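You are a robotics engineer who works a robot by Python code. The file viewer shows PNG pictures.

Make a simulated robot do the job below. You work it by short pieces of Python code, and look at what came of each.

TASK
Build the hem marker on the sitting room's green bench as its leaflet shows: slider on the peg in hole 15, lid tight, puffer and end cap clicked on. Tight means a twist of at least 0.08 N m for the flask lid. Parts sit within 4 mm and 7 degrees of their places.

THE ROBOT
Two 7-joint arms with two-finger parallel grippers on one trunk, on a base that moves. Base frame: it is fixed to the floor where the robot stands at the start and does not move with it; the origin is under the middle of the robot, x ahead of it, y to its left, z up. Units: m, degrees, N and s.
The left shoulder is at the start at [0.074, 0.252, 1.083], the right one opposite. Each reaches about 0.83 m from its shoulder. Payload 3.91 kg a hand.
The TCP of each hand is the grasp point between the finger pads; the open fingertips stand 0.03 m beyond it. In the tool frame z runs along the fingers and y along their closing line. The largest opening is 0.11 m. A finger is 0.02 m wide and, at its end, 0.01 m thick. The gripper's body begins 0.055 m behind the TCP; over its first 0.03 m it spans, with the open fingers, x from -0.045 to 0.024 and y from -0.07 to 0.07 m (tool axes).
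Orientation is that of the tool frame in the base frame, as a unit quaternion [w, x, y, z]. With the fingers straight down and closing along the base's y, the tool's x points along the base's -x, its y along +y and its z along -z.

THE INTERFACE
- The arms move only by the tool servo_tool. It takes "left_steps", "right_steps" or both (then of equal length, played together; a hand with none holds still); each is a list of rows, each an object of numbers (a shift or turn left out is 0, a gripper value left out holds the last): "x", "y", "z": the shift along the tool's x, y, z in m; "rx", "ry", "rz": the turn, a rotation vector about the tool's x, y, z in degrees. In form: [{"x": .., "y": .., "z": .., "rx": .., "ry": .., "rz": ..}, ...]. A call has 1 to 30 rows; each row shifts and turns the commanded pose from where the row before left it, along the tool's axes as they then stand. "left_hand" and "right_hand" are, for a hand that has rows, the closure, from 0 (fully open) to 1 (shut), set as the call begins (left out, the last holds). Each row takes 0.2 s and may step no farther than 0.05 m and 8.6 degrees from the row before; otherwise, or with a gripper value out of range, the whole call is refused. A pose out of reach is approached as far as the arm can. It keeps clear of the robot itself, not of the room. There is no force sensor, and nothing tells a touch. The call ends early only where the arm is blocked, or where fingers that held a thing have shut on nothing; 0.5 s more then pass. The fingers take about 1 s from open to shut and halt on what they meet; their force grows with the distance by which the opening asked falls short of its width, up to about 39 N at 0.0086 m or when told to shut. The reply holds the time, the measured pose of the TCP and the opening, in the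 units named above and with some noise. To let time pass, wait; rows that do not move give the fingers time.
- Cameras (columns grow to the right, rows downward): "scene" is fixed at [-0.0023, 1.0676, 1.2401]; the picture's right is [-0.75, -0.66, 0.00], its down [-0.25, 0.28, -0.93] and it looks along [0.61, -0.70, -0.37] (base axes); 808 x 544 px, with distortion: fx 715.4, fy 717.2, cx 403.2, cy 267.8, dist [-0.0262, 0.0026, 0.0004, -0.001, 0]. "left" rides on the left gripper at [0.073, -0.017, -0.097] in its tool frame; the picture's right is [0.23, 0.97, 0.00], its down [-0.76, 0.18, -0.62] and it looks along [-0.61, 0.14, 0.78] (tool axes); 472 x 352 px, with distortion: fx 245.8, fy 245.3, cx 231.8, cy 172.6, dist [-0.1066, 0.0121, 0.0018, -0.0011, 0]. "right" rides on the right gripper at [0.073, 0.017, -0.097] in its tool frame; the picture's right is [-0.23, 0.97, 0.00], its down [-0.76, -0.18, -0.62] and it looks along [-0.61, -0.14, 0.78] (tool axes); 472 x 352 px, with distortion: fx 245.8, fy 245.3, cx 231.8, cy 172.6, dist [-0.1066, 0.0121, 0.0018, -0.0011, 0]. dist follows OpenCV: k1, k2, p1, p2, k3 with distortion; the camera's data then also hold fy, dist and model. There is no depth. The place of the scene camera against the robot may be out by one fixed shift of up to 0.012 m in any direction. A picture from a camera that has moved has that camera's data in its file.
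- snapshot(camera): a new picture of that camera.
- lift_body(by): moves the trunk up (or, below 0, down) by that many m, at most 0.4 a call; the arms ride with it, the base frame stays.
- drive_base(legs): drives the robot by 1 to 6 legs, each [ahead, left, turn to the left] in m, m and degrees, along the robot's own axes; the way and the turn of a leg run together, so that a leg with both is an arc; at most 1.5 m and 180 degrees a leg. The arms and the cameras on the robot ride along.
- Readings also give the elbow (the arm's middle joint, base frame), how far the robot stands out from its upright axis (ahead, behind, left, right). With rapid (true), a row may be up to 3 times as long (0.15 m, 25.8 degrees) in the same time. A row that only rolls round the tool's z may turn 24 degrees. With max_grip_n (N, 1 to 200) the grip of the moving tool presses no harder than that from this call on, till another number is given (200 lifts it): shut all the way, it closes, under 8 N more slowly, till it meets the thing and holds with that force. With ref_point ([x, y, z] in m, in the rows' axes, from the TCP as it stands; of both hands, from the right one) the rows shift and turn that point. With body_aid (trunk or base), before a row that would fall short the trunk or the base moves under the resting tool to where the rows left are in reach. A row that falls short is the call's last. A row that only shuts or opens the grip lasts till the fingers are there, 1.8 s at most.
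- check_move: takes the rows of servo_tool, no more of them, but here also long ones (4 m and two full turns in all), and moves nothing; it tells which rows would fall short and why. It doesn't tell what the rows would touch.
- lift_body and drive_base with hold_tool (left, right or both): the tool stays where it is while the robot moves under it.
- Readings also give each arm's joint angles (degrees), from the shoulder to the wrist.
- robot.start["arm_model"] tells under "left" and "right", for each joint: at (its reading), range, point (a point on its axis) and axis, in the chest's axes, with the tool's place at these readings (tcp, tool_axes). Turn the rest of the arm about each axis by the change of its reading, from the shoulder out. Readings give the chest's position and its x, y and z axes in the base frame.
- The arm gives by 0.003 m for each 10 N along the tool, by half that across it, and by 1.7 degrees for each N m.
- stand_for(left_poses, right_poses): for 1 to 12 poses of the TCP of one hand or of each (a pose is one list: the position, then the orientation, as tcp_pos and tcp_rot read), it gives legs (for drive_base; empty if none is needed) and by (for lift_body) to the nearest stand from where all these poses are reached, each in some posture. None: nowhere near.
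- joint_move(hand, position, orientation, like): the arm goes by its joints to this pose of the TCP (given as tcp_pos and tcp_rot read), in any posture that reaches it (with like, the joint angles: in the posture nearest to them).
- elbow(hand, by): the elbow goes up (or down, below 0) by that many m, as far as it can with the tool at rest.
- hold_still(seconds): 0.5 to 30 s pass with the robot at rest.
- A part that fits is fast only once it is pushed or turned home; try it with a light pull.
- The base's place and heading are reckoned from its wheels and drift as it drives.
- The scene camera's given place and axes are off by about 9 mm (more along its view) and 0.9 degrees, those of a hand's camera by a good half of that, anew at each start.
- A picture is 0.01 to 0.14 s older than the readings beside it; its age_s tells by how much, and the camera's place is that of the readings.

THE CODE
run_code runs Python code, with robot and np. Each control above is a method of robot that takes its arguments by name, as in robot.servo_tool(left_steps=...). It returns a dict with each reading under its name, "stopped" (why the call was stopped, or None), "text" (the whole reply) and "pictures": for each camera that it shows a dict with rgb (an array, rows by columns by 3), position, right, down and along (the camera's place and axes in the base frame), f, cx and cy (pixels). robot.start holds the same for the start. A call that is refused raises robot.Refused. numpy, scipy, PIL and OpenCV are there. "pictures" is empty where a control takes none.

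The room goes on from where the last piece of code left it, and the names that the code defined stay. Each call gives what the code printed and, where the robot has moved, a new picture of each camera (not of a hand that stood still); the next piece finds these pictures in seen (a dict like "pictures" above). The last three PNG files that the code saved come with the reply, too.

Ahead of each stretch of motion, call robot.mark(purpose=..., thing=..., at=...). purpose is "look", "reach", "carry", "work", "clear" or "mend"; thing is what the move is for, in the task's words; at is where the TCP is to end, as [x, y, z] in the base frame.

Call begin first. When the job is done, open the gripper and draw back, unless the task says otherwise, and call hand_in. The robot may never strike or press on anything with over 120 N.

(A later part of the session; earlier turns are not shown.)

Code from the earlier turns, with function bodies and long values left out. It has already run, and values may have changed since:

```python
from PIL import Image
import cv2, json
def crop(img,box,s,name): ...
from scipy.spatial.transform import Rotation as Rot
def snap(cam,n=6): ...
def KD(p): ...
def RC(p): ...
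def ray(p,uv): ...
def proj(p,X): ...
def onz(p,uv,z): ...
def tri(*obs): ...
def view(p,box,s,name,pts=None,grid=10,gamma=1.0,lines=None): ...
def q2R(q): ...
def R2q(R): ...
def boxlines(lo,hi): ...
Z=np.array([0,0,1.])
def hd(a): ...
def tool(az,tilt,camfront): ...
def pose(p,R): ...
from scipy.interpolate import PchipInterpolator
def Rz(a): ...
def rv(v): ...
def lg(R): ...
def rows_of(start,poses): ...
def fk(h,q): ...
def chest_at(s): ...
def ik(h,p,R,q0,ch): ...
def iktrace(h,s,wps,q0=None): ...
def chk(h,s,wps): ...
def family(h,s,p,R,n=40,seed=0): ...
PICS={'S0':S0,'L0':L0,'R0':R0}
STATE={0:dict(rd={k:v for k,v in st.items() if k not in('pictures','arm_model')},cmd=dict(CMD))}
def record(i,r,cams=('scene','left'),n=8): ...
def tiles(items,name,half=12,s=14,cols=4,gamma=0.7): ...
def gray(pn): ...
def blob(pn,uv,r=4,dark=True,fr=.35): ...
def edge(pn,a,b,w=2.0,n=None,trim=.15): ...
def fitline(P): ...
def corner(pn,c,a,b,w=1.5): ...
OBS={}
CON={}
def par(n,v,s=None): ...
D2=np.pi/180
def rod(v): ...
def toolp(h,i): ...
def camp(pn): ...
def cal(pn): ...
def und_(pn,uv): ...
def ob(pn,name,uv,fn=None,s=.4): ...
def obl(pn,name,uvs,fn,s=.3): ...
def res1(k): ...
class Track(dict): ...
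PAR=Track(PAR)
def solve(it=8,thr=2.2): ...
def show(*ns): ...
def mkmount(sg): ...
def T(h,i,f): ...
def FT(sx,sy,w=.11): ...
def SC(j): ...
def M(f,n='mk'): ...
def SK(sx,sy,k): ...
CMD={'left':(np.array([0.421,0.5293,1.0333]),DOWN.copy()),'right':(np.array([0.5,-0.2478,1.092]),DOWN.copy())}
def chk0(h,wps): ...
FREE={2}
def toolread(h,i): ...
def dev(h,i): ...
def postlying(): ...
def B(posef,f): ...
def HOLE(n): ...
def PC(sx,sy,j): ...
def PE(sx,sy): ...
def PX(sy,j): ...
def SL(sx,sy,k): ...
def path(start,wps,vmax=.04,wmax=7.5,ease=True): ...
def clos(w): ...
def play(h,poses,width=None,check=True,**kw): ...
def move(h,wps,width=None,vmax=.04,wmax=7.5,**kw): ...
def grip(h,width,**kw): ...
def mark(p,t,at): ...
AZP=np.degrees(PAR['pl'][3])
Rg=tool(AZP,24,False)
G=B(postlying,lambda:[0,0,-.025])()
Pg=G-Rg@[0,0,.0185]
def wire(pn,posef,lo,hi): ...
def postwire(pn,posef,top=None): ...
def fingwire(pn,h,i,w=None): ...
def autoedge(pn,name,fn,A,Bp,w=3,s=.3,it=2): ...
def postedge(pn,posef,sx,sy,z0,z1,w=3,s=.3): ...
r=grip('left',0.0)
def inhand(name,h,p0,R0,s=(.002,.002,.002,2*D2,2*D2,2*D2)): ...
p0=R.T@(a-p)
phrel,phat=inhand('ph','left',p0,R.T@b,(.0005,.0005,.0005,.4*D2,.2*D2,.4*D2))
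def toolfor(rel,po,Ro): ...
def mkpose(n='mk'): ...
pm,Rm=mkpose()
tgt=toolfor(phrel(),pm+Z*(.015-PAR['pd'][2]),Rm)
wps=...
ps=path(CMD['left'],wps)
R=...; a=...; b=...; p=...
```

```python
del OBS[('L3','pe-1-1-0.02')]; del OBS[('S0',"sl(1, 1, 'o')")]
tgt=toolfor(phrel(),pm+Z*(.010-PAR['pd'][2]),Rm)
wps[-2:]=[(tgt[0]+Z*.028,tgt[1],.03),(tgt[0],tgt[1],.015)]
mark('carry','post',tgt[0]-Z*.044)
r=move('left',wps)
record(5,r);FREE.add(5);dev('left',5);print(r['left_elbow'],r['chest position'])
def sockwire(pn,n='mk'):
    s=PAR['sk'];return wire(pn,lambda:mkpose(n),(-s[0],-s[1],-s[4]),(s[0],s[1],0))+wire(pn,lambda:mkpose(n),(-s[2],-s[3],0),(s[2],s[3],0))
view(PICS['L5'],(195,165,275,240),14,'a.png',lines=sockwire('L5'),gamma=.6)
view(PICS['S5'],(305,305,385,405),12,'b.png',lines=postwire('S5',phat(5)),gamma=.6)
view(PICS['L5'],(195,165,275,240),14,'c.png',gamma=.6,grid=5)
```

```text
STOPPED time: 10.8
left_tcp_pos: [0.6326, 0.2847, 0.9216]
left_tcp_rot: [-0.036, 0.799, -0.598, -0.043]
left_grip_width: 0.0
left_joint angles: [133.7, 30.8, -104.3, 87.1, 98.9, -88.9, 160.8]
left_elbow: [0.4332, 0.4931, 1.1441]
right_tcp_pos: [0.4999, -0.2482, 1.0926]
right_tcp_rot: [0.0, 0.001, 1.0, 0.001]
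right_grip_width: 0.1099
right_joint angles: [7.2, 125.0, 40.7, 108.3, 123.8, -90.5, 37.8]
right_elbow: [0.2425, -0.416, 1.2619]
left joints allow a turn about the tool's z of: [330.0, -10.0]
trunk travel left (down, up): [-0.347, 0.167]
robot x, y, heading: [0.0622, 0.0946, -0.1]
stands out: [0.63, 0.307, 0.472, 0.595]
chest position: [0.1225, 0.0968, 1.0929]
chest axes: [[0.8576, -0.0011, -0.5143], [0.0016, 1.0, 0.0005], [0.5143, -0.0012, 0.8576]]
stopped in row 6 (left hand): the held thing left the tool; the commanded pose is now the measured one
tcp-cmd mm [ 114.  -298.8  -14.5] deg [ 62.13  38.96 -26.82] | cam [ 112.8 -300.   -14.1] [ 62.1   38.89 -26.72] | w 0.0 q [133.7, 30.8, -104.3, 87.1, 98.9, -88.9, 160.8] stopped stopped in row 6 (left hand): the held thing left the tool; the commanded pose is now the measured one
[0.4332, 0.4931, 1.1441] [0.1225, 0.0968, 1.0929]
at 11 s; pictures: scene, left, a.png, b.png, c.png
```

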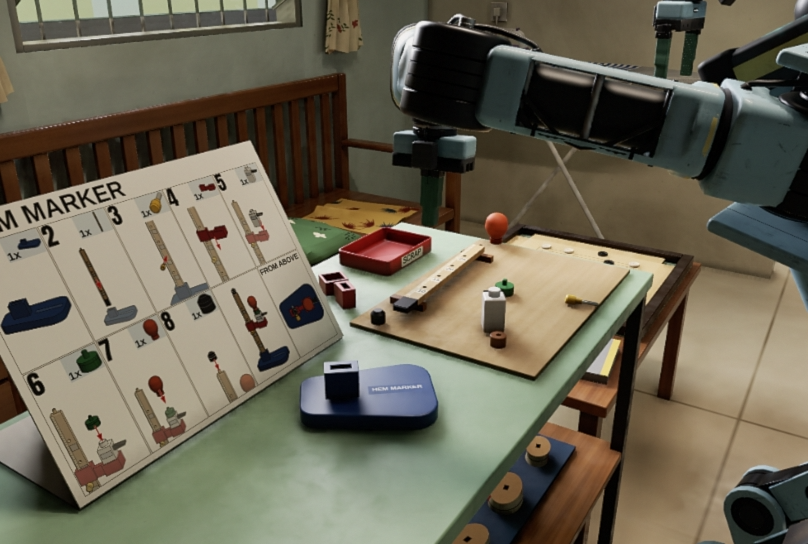

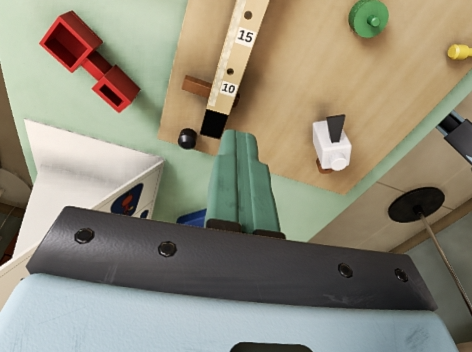

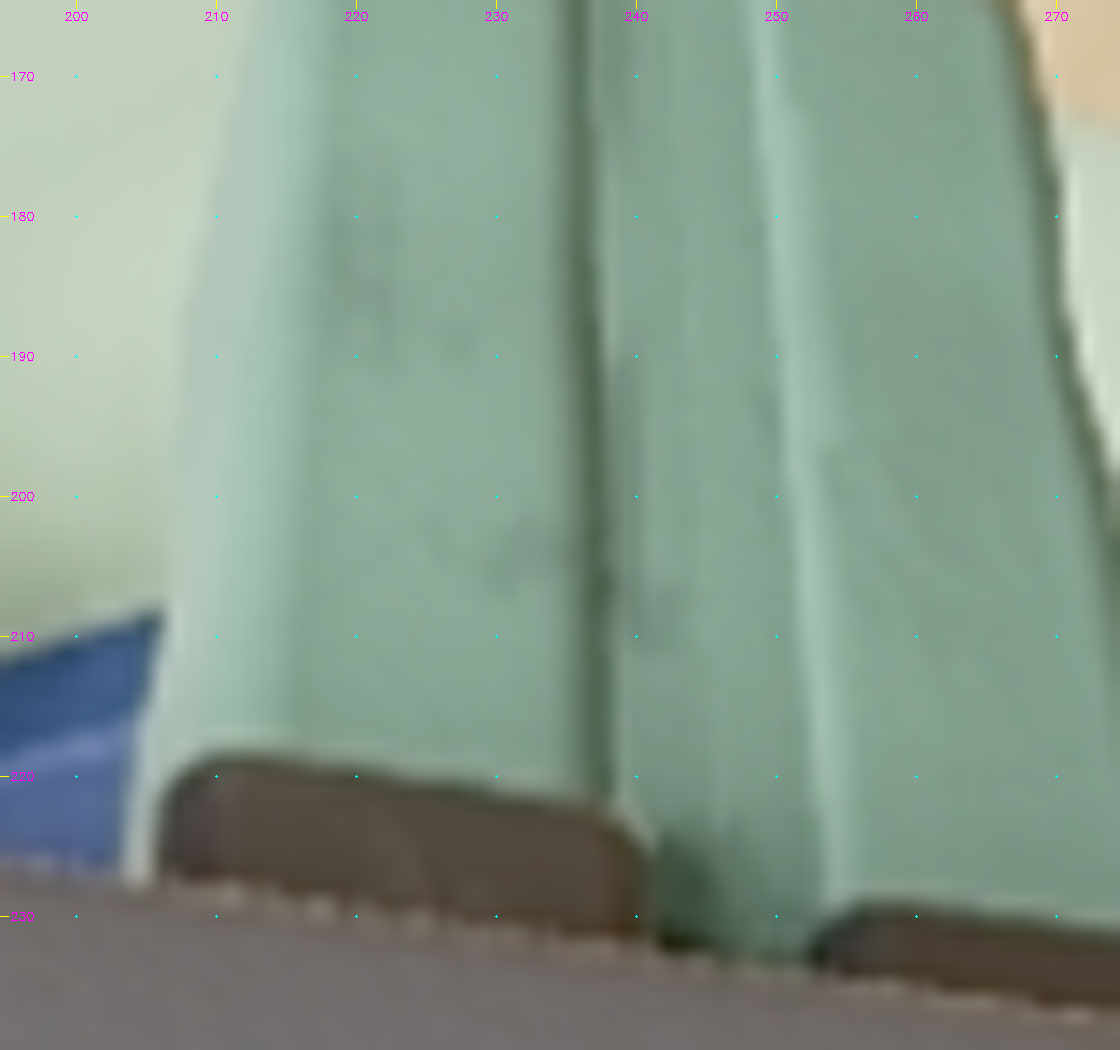

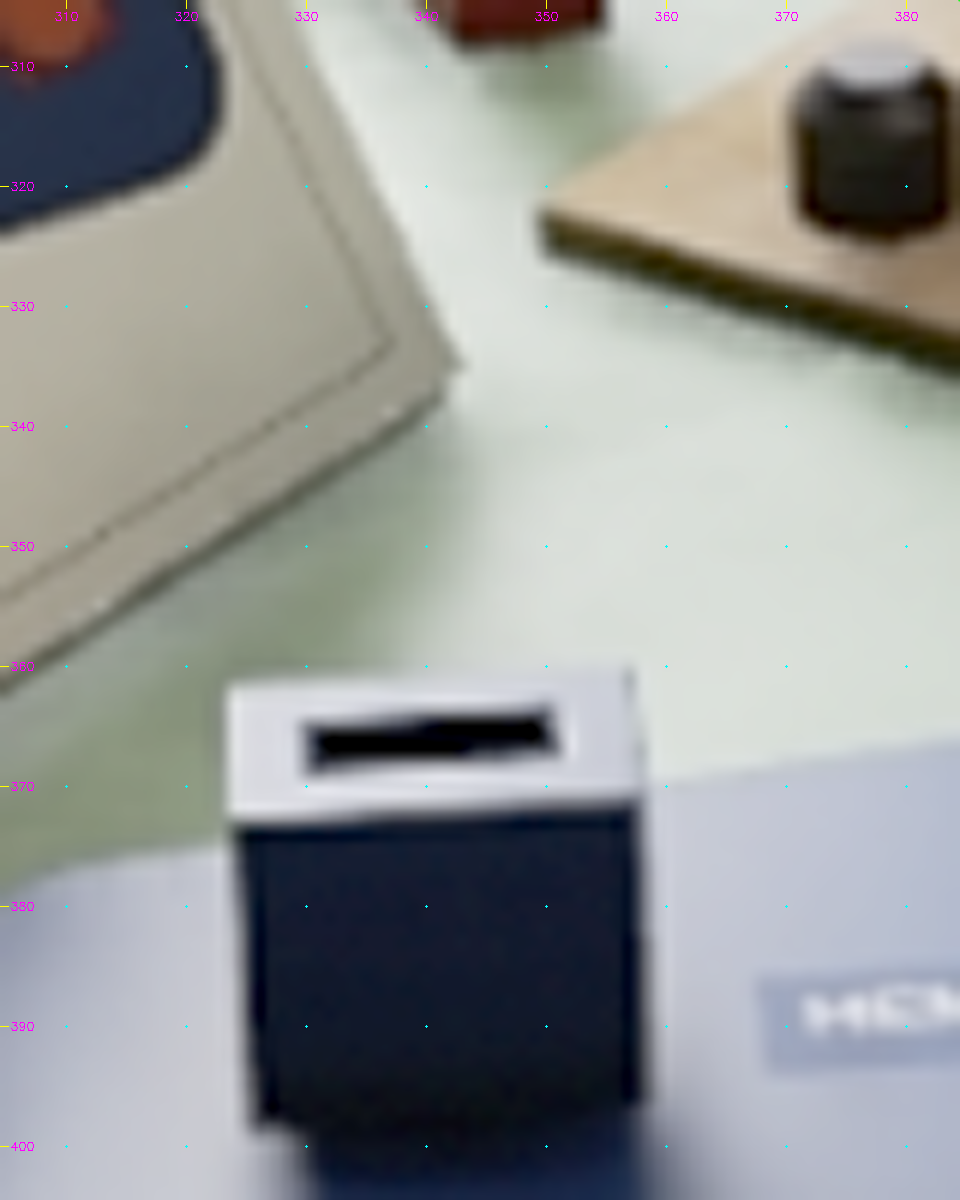

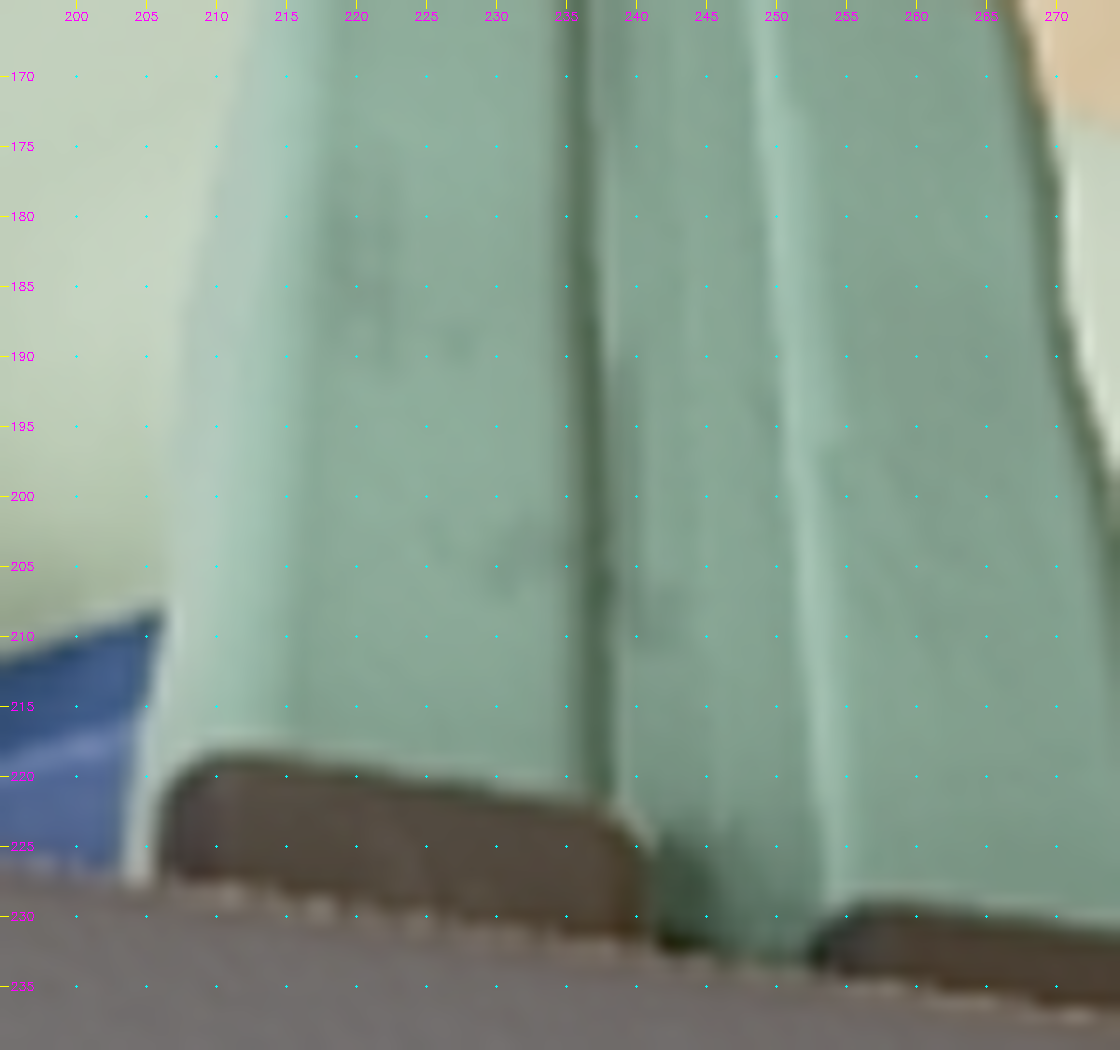

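```python
FREE.discard(5);STATE[5].pop('t2left',None)
CMD['left']=toolread('left',5);STATE[5]['cmd']=dict(CMD)
view(PICS['L5'],(150,0,380,200),6,'a.png',gamma=.7,lines=postwire('L5',postlying,.02),pts=proj(cal('L5'),[PAR[k] for k in('boardFL','boardNL','neck')]))
view(PICS['S5'],(365,205,520,330),8,'b.png',gamma=.8,pts=proj(cal('S5'),[B(postlying,HOLE(n))() for n in(10,15,20,25)]))
view(PICS['L5'],(30,0,150,120),9,'c.png',gamma=.5)
for n,uv in [(10,(426,283)),(15,(441,272)),(20,(455,262)),(25,(468.5,253))]: print(n,blob('S5',uv,3.2))
```

```text
10 (424.11, 286.54)
15 (438.5, 275.34)
20 (451.76, 265.07)
25 (464.21, 255.36)
at 11 s; pictures: a.png, b.png, c.png
```

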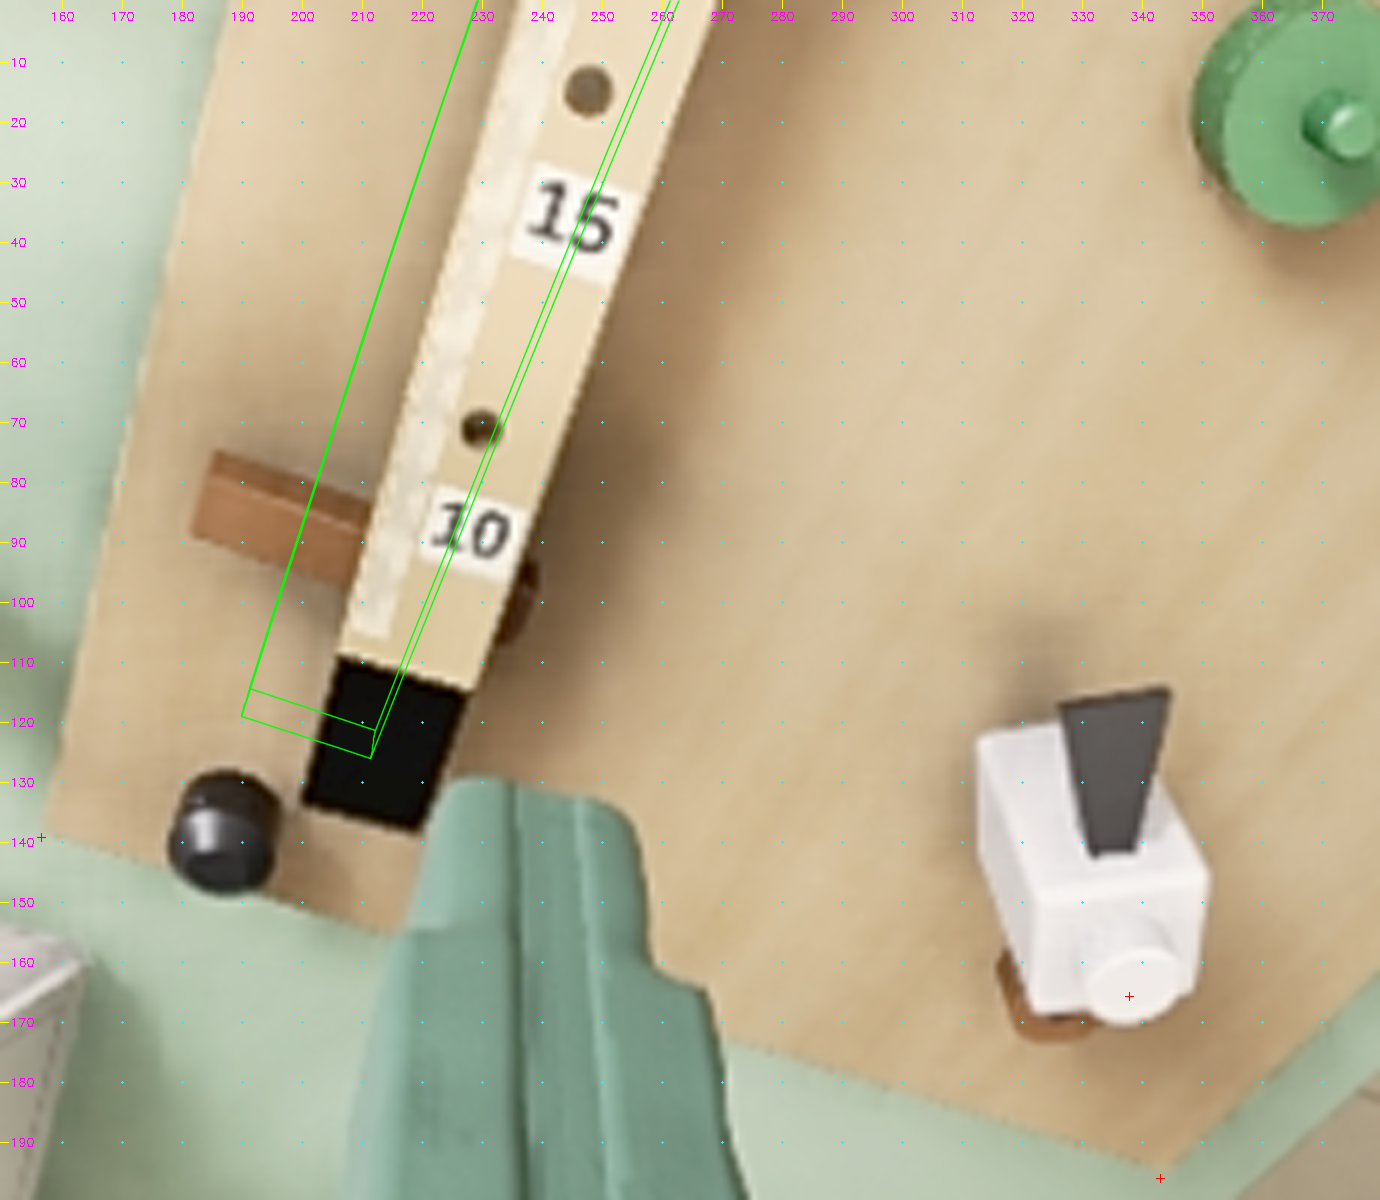

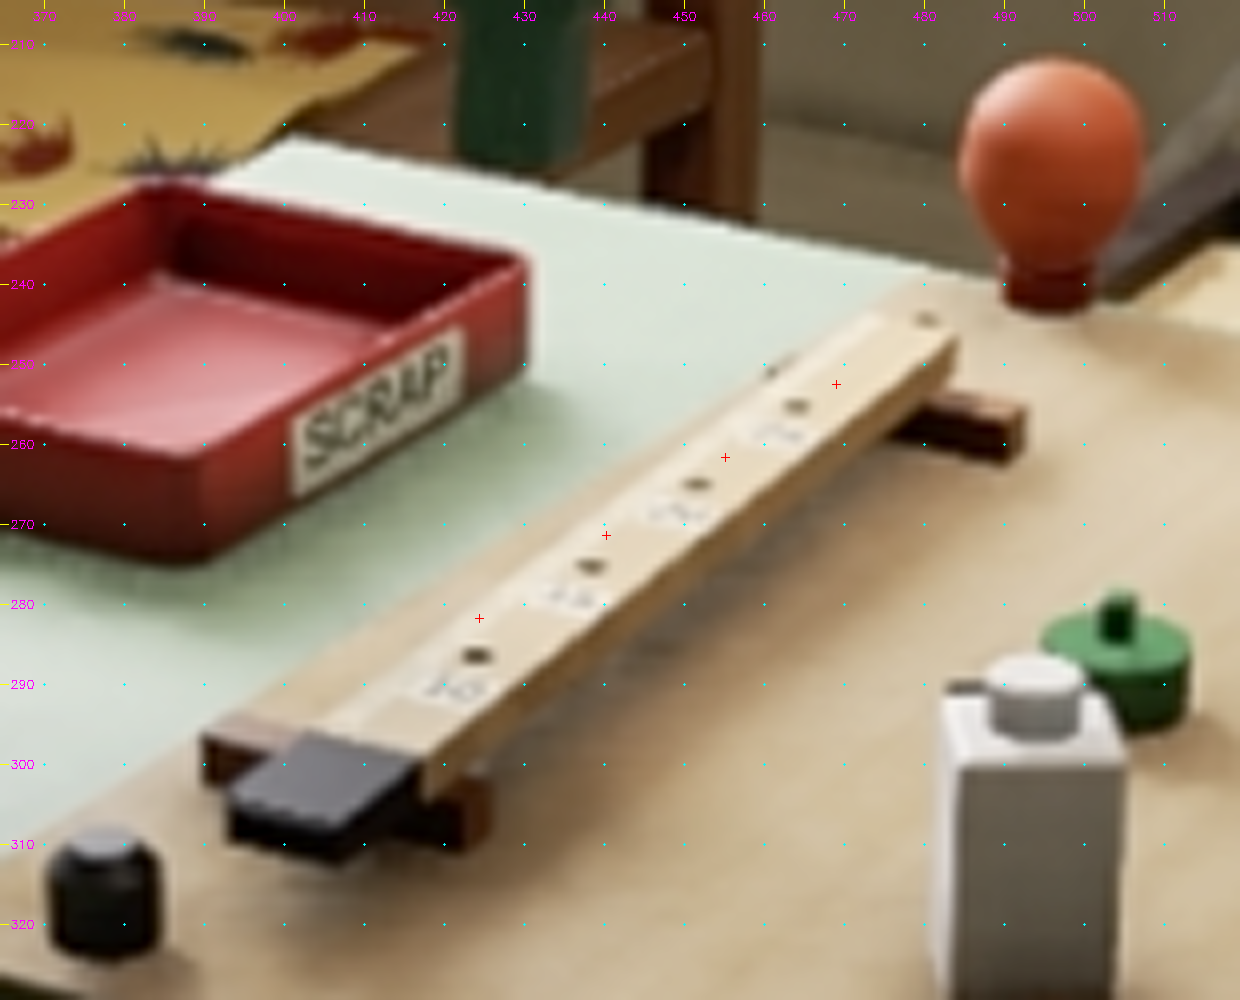

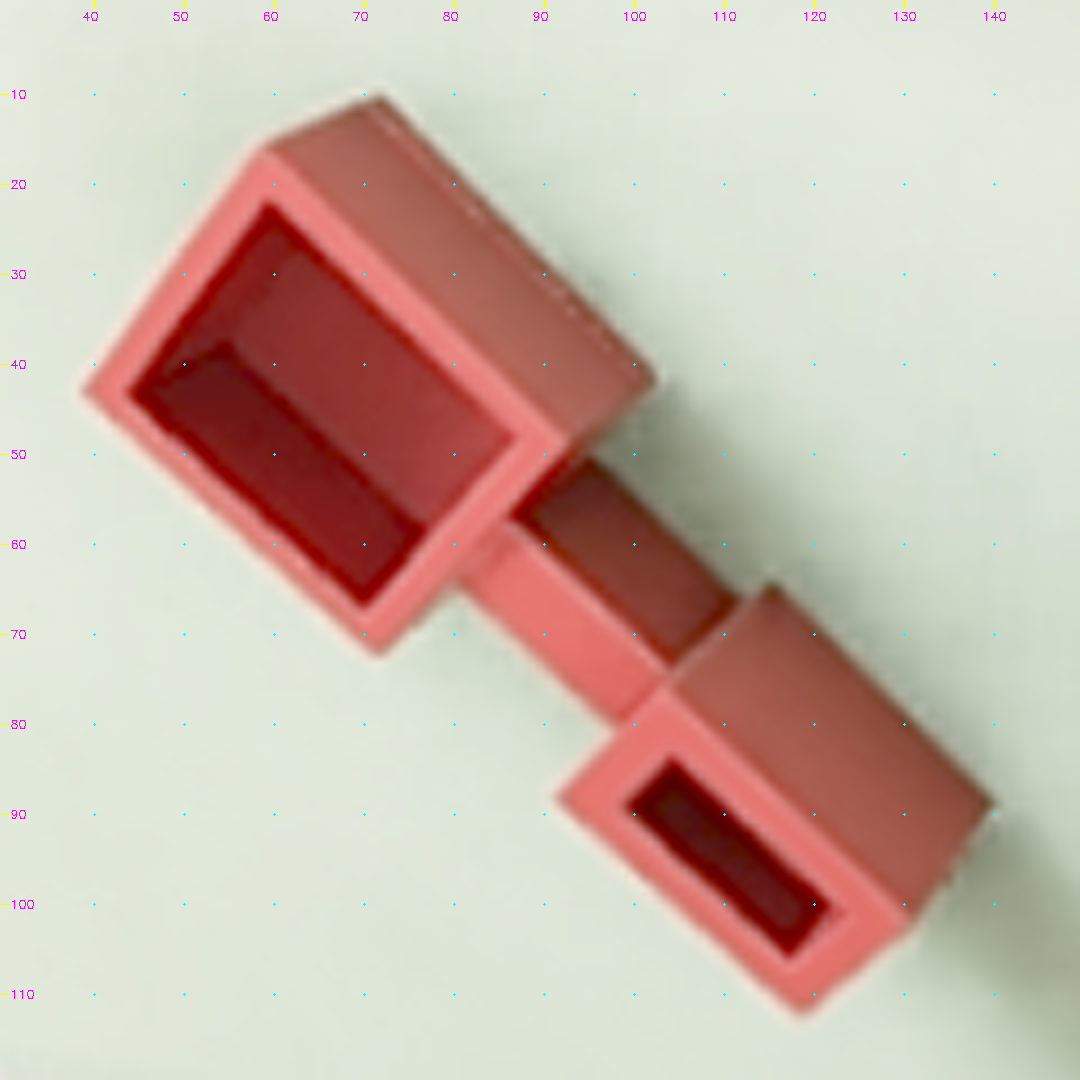

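```python
def lying(n):
    def f():
        m=PAR[n];z=-np.array([np.cos(m[3]),np.sin(m[3]),0]);y=-Z;return m[:3],np.array([np.cross(y,z),y,z]).T
    return f
par('pl2',PAR['pl']+[-.011,.013,0,.04]);pl2=lying('pl2');CON['pl2z']=lambda:(PAR['pl2'][2]-PAR['pl'][2])/.0001
for n,uv in [(10,(424.11,286.54)),(15,(438.5,275.34)),(20,(451.76,265.07)),(25,(464.21,255.36))]: ob('S5',f'p{n}',uv,B(pl2,HOLE(n)),s=.3)
toolp('left',5)
ob('L5','p15',(247.8,14.8),B(pl2,HOLE(15)),s=.3);ob('L5','p10',(230.1,71.2),B(pl2,HOLE(10)),s=.3)
ob('L5','boardFL',(157.3,138));ob('L5','boardNL',(343.8,194.6));ob('L5','neck',(338.5,164),s=.5)
for k,uv in {(1,-1,'co'):(58.7,15.3),(1,1,'co'):(38.3,42.9),(-1,1,'co'):(71.5,73),(-1,-1,'co'):(93,48.7),(1,-1,'ci'):(59.5,21.5),(-1,-1,'ci'):(87.2,48),(-1,1,'ci'):(70.1,67.5),(1,1,'ci'):(43.6,43.2),(-1,-1,'b'):(140.2,88.8),(1,-1,'b'):(115.3,63.9),(1,1,'o'):(90.9,88.1),(-1,1,'o'):(118.6,113),(-1,-1,'o'):(131,102.3),(1,-1,'i'):(104.2,83.3),(1,1,'i'):(98.7,89.2),(-1,1,'i'):(117.2,106.4),(-1,-1,'i'):(122.6,100.7)}.items(): ob('L5','sl'+str(k),uv,M(SL(*k),'sl'),s=.6)
solve();show('pl2','nleft5','nleft2','nleft3','mk','sl','sd','cleft','cS','boardFL')
AZP=np.degrees(PAR['pl2'][3]);Rg=tool(AZP,23,False);G=B(pl2,lambda:[0,0,-.008])();Pg=G-Rg@[0,0,.0175]
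print(AZP,Pg)
mark('mend','post',Pg)
r=move('left',[(Pg+[0,0,.055],Rg,.025),(Pg,Rg,.018)],width=.055)
record(6,r);FREE.add(6);dev('left',6)
view(PICS['L6'],(120,0,360,240),5,'a.png',lines=postwire('L6',pl2,.05),pts=proj(cal('L6'),[B(pl2,HOLE(n))() for n in(10,15,20)]),grid=20)
```

```text
chi2 88.8 n 339
  big ('L4', 'pe-1-10.0') (np.float64(3.7), np.float64(-0.07))
  big ('L4', 'pe1-1-0.085') (np.float64(2.5), np.float64(0.14))
pl2 [0.6508 0.239  0.7851 1.7878] +- [0.0004 0.0004 0.0006 0.0041]
nleft5 [ 0.0001  0.0005  0.0003 -0.0001 -0.001   0.001 ] +- [0.0004 0.0004 0.0004 0.0014 0.0016 0.0013]
nleft2 [ 0.0004 -0.0002 -0.0003  0.0003 -0.0001 -0.0012] +- [0.0003 0.0004 0.0004 0.0013 0.0014 0.0011]
nleft3 [-0.0005 -0.0003 -0.0001  0.0001  0.001   0.0006] +- [0.0003 0.0004 0.0004 0.0015 0.0015 0.0014]
mk [0.5318 0.5716 0.8142 3.9767] +- [0.0005 0.0005 0.0007 0.0084]
sl [ 0.7335  0.3671  0.7913 -0.4435] +- [0.0004 0.0005 0.0007 0.0037]
sd [ 0.0178  0.0106  0.0119  0.0051  0.0306  0.0597  0.0192  0.0154 -0.0079] +- [0.0002 0.0002 0.0002 0.0003 0.0004 0.0002 0.0001 0.0001 0.0003]
cleft [ 0.0054 -0.0044 -0.002  -0.0022  0.0023 -0.0007] +- [0.0003 0.0002 0.0006 0.0015 0.0013 0.0014]
cS [ 0.0015  0.002  -0.0067 -0.0065  0.0051  0.0051] +- [0.0016 0.0016 0.0012 0.0011 0.0014 0.0015]
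boardFL [0.6744 0.4171 0.7671] +- [0.0005 0.0006 0.0007]
102.43315868273396 [0.6506 0.2401 0.8012]
tcp-cmd mm [-1.3  0.6  1. ] deg [-0.2   0.13 -0.14] | cam [-2.2  1.4  1. ] [-0.16  0.1  -0.11] | w 0.0553 q [122.1, 10.9, -113.0, 66.8, 91.5, -90.8, 157.6] stopped None
at 13 s; pictures: scene, left, a.png
```

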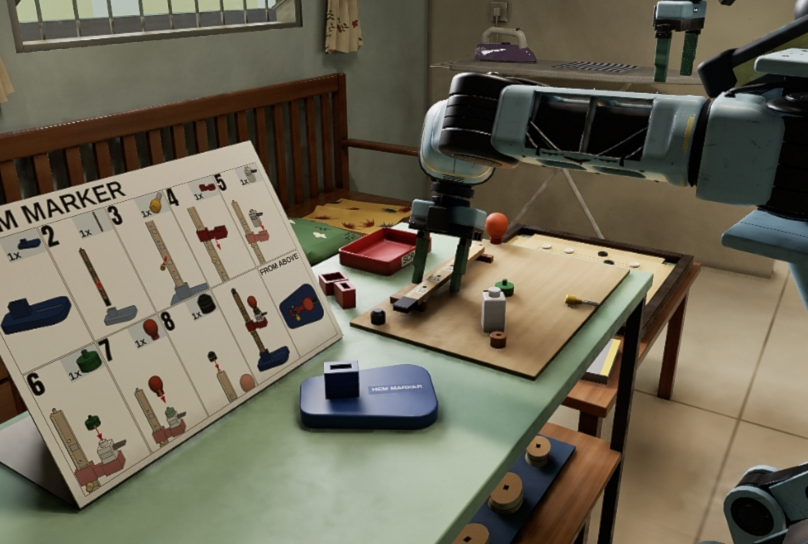

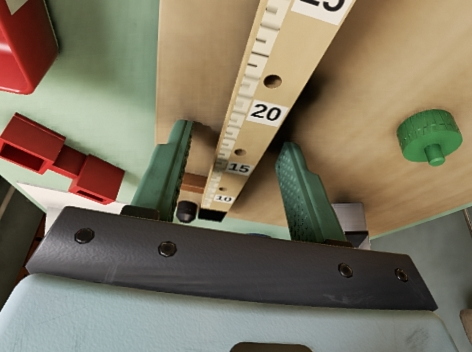

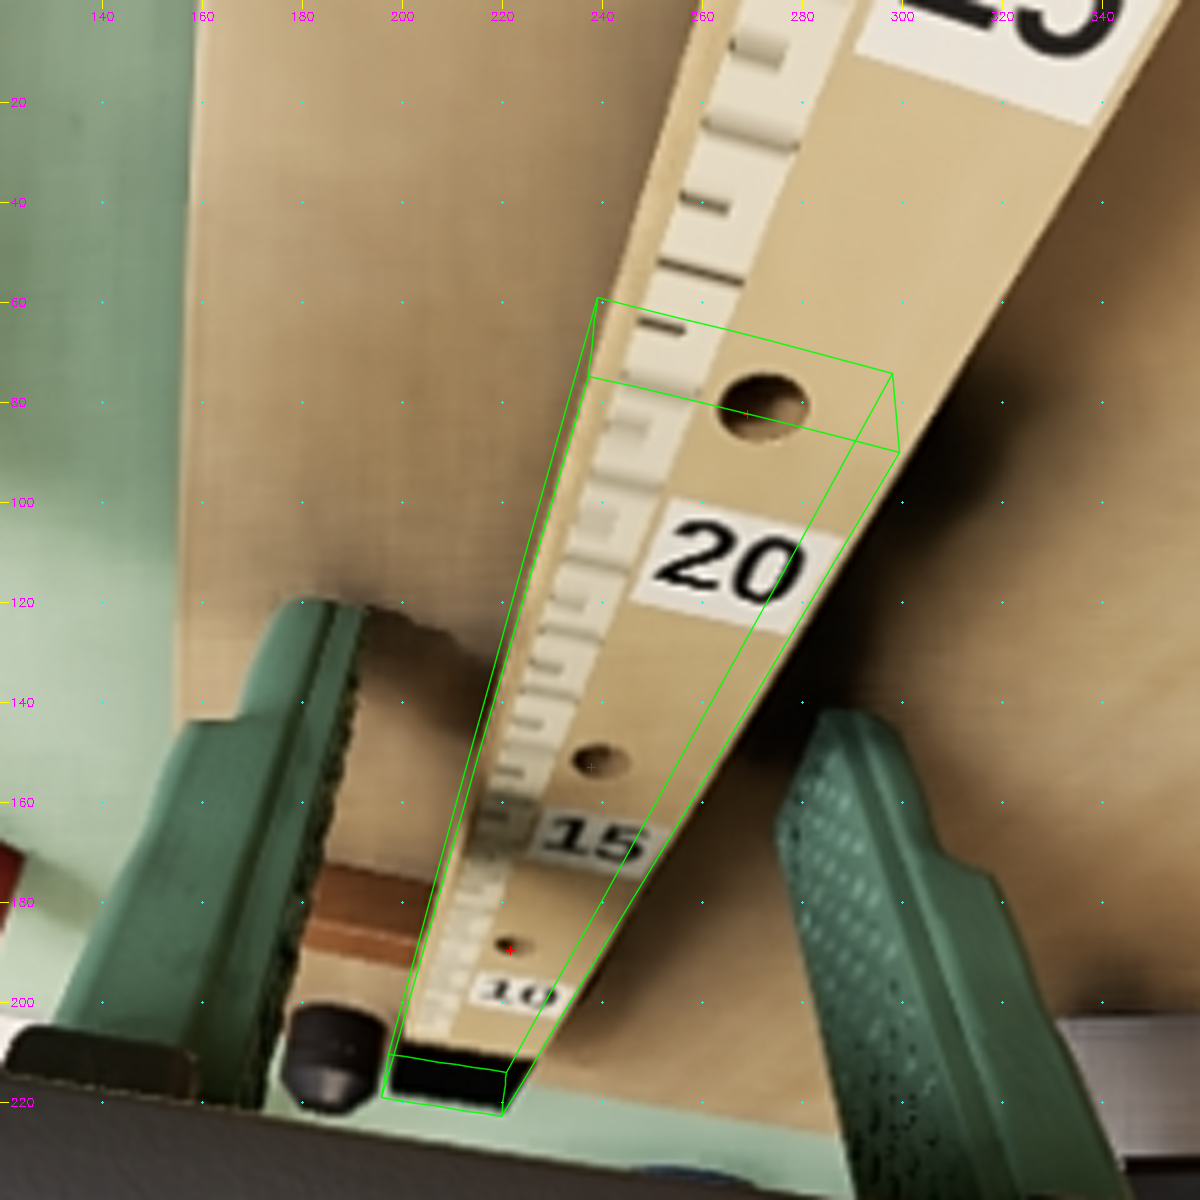

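```python
CMD['left']=(CMD['left'][0]+[-.0015,.0008,.0008],rv(np.radians([-.1,.07,-.08]))@CMD['left'][1]);STATE[6]['cmd']=dict(CMD);STATE[6].pop('t2left',None)
r=play('left',[CMD['left']]*2,0.0,check=False)
record(7,r);dev('left',7)
p,R=CMD['left']
r=play('left',[(p+Z*d,R) for d in(.003,.009,.015)],0.0)
record(8,r);FREE.add(8);dev('left',8)
a=PICS['L7']['rgb'][0:240,170:360];b=PICS['L8']['rgb'][0:240,170:360]
Image.fromarray(cv2.resize(np.hstack([a,b]),None,fx=4,fy=4,interpolation=cv2.INTER_CUBIC)).save('a.png')
tiles([(pn,uv,'') for pn in('L7','L8') for uv in[(272.2,81),(239.7,151.9),(222,188.7),(220,217)]],'b.png')
```

```text
tcp-cmd mm [-0.5 -0.3 -0.3] deg [-0.03  0.   -0.16] | cam [ 1.   0.4 -0.2] [-0.11 -0.07 -0.11] | w 0.0228 q [122.2, 11.0, -112.9, 66.9, 91.5, -90.9, 157.6] stopped None
tcp-cmd mm [0.7 0.6 0.5] deg [-0.03  0.   -0.16] | cam [ 0.8  1.4 -0.9] [-0.07 -0.11 -0.19] | w 0.0228 q [123.4, 11.5, -112.1, 67.7, 92.0, -92.2, 157.6] stopped None
at 15 s; pictures: scene, left, a.png, b.png
```

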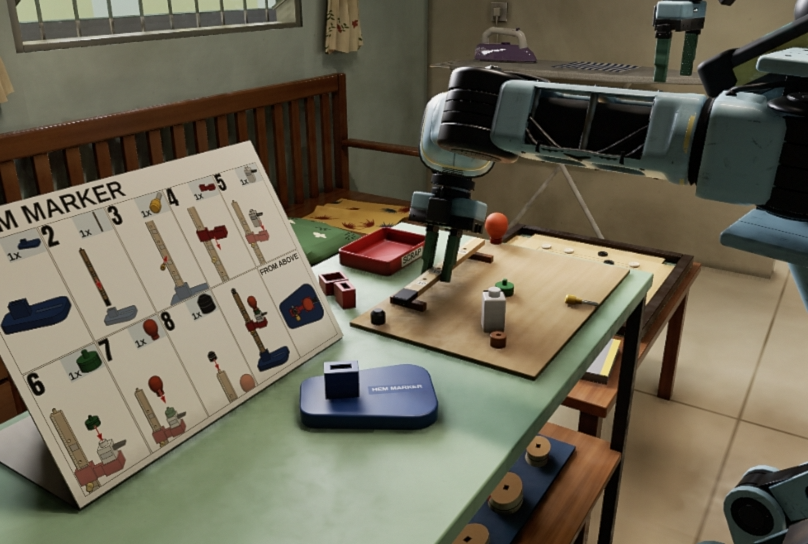

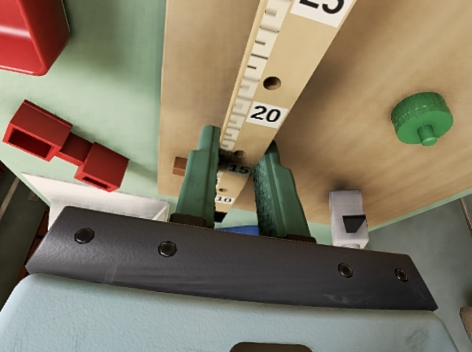

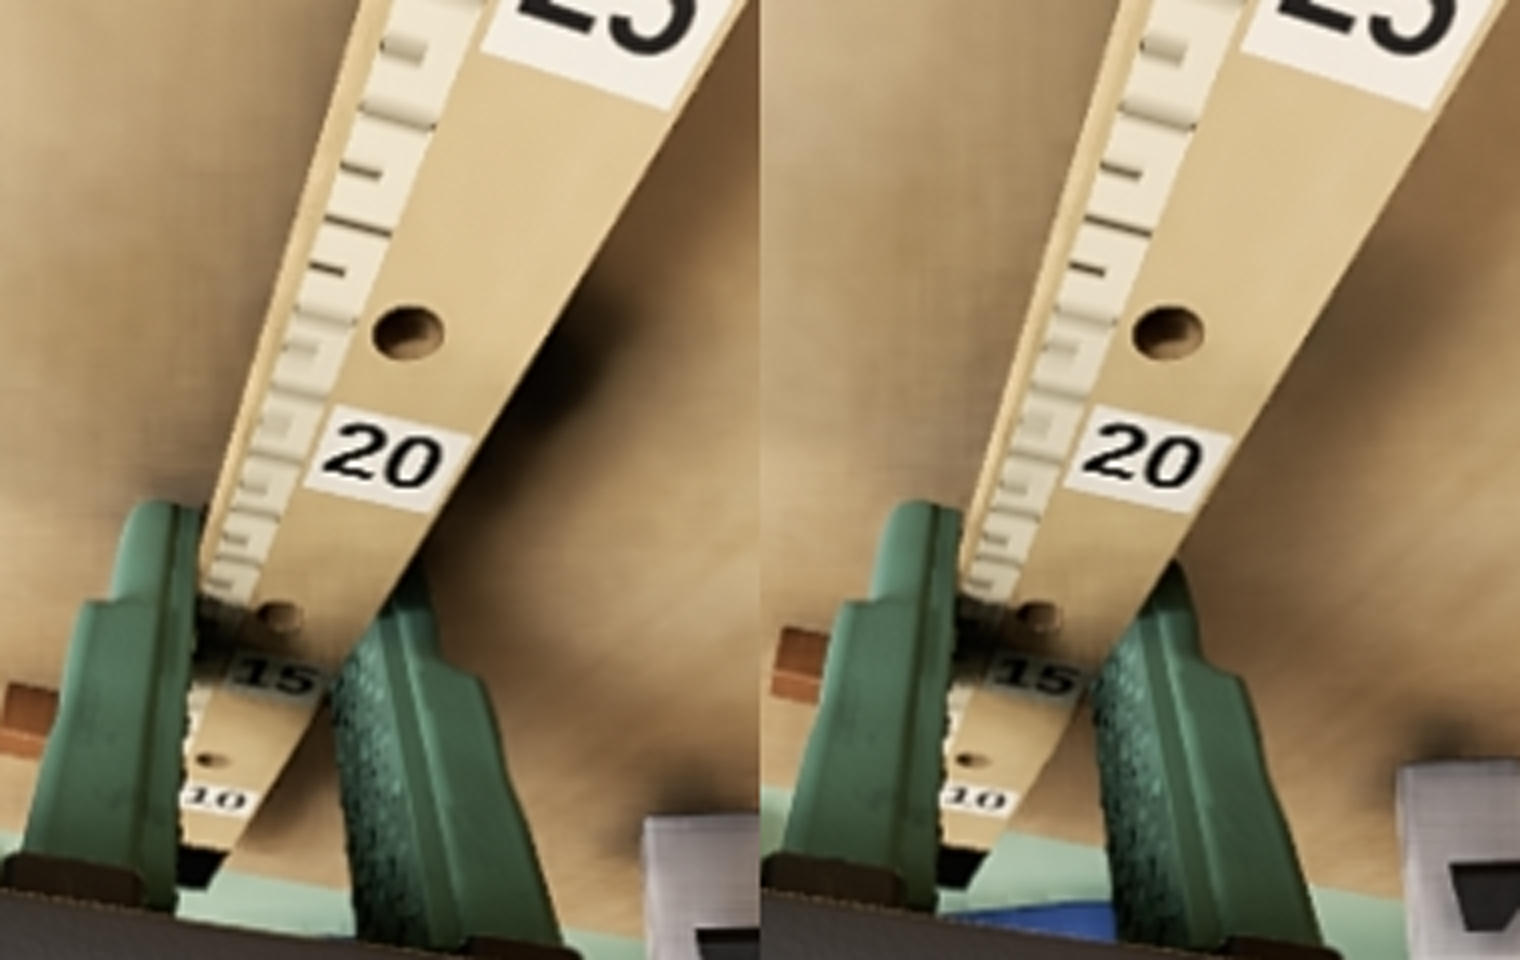

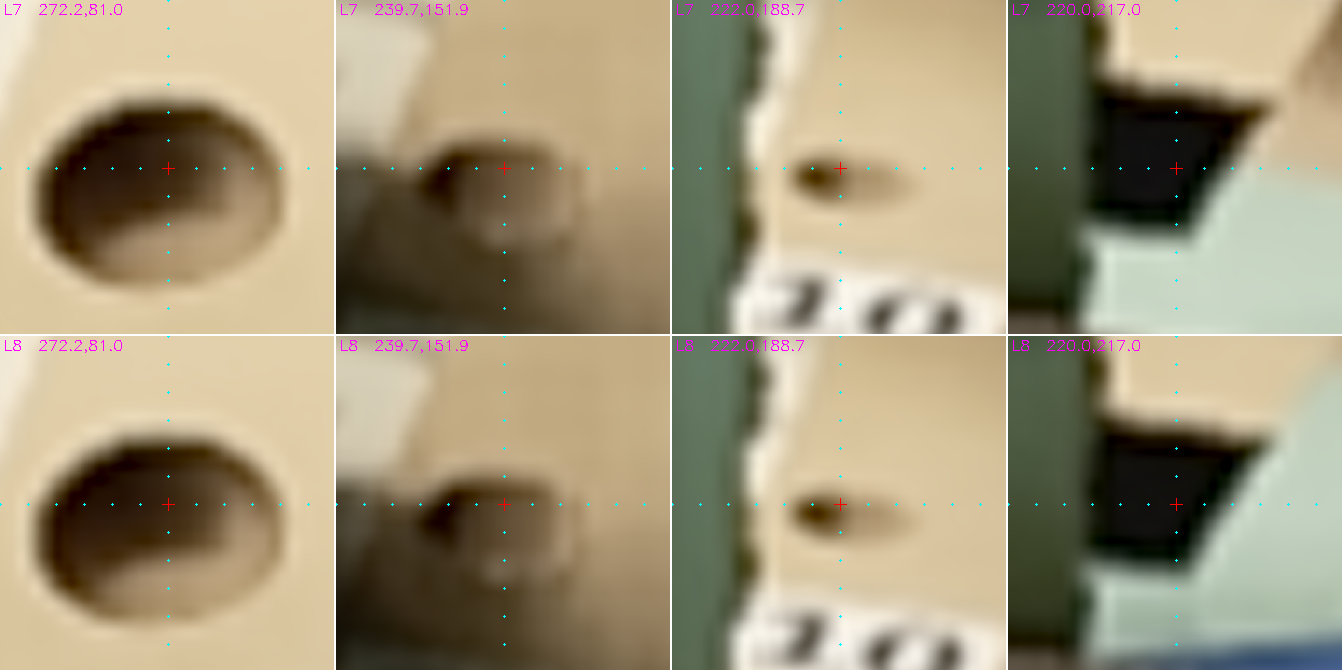

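```python
for n,uv in [(20,(272.2,81)),(15,(239.7,151.9)),(10,(222.5,188.7))]: ob('L6',f'p{n}',uv,B(pl2,HOLE(n)),s=.4)
solve()
p,R=toolp('left',6);a,b=pl2();p0=R.T@(a-p);p0[1]=0
phrel2,phat2=inhand('ph2','left',p0,R.T@b,(.001,.0005,.001,.4*D2,.2*D2,.4*D2))
HOLEUV=[(20,(271.6,82.9)),(15,(239.4,153.7)),(10,(223,189.7))]
for n,uv in HOLEUV: ob('L8',f'p{n}',uv,B(phat2(8),HOLE(n)),s=.3)
solve();postedge('L8',phat2(8),-1,-1,.02,.07,1.2);postedge('L8',phat2(8),1,-1,-.085,.07,1.5)
solve();show('ph2','mk');print(phrel2())
pm,Rm=mkpose()
tgt=toolfor(phrel2(),pm+Z*(.010-PAR['pd'][2]),Rm)
wps=[(CMD['left'][0]+[-.003,.003,.045],tool(AZP+181,-21,True),.018),((0.60,0.36,0.975),tool(297,15,True),.03),((0.535,0.54,1.01),tool(314,58,True),.035),(tgt[0]+Z*.028,tgt[1],.028),(tgt[0],tgt[1],.015)]
mark('carry','post',tgt[0]-Z*.044)
r=move('left',wps,wmax=6.5)
record(9,r);FREE.add(9);dev('left',9);print(r['left_elbow'],r['chest position'])
view(PICS['L9'],(195,165,275,240),14,'a.png',lines=sockwire('L9'),gamma=.6)
view(PICS['S9'],(305,305,385,405),12,'b.png',lines=postwire('S9',phat2(9)),gamma=.6)
view(PICS['L9'],(195,165,275,240),14,'c.png',gamma=.6,grid=5)
```

```text
chi2 90.2 n 345
  big ('L4', 'pe-1-10.0') (np.float64(3.7), np.float64(-0.07))
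  big ('L4', 'pe1-1-0.085') (np.float64(2.5), np.float64(0.14))
chi2 92.4 n 351
  big ('L4', 'pe-1-10.0') (np.float64(3.7), np.float64(-0.06))
  big ('L4', 'pe1-1-0.085') (np.float64(2.5), np.float64(0.14))
chi2 107.4 n 355
  big ('L4', 'pe-1-10.0') (np.float64(3.7), np.float64(-0.14))
  big ('L4', 'pe1-1-0.085') (np.float64(2.6), np.float64(0.2))
  big ('L8', 'pe-1-10.02') (np.float64(2.6), np.float64(0.13))
  big ('L8', 'pe1-1-0.085') (np.float64(2.5), np.float64(-0.04))
ph2 [-0.0008 -0.      0.0001  0.0003 -0.0008 -0.0026] +- [0.0003 0.0002 0.0005 0.0063 0.0027 0.0034]
mk [0.5318 0.5716 0.8141 3.9758] +- [0.0005 0.0005 0.0007 0.0084]
(array([ 0.0084, -0.    ,  0.0149]), array([[ 0.0008,  0.3882,  0.9216],
       [ 1.    , -0.0035,  0.0006],
       [ 0.0035,  0.9216, -0.3882]]))
tcp-cmd mm [ 0.1  0.3 -0.6] deg [0.15 0.08 0.12] | cam [ 0.2 -0.8  0.4] [0.19 0.06 0.24] | w 0.0228 q [132.3, 104.7, -108.7, 105.5, 147.9, -42.3, 106.2] stopped None
[0.0851, 0.6775, 1.0651] [0.1211, 0.0991, 1.094]
at 19 s; pictures: scene, left, a.png, b.png, c.png
```

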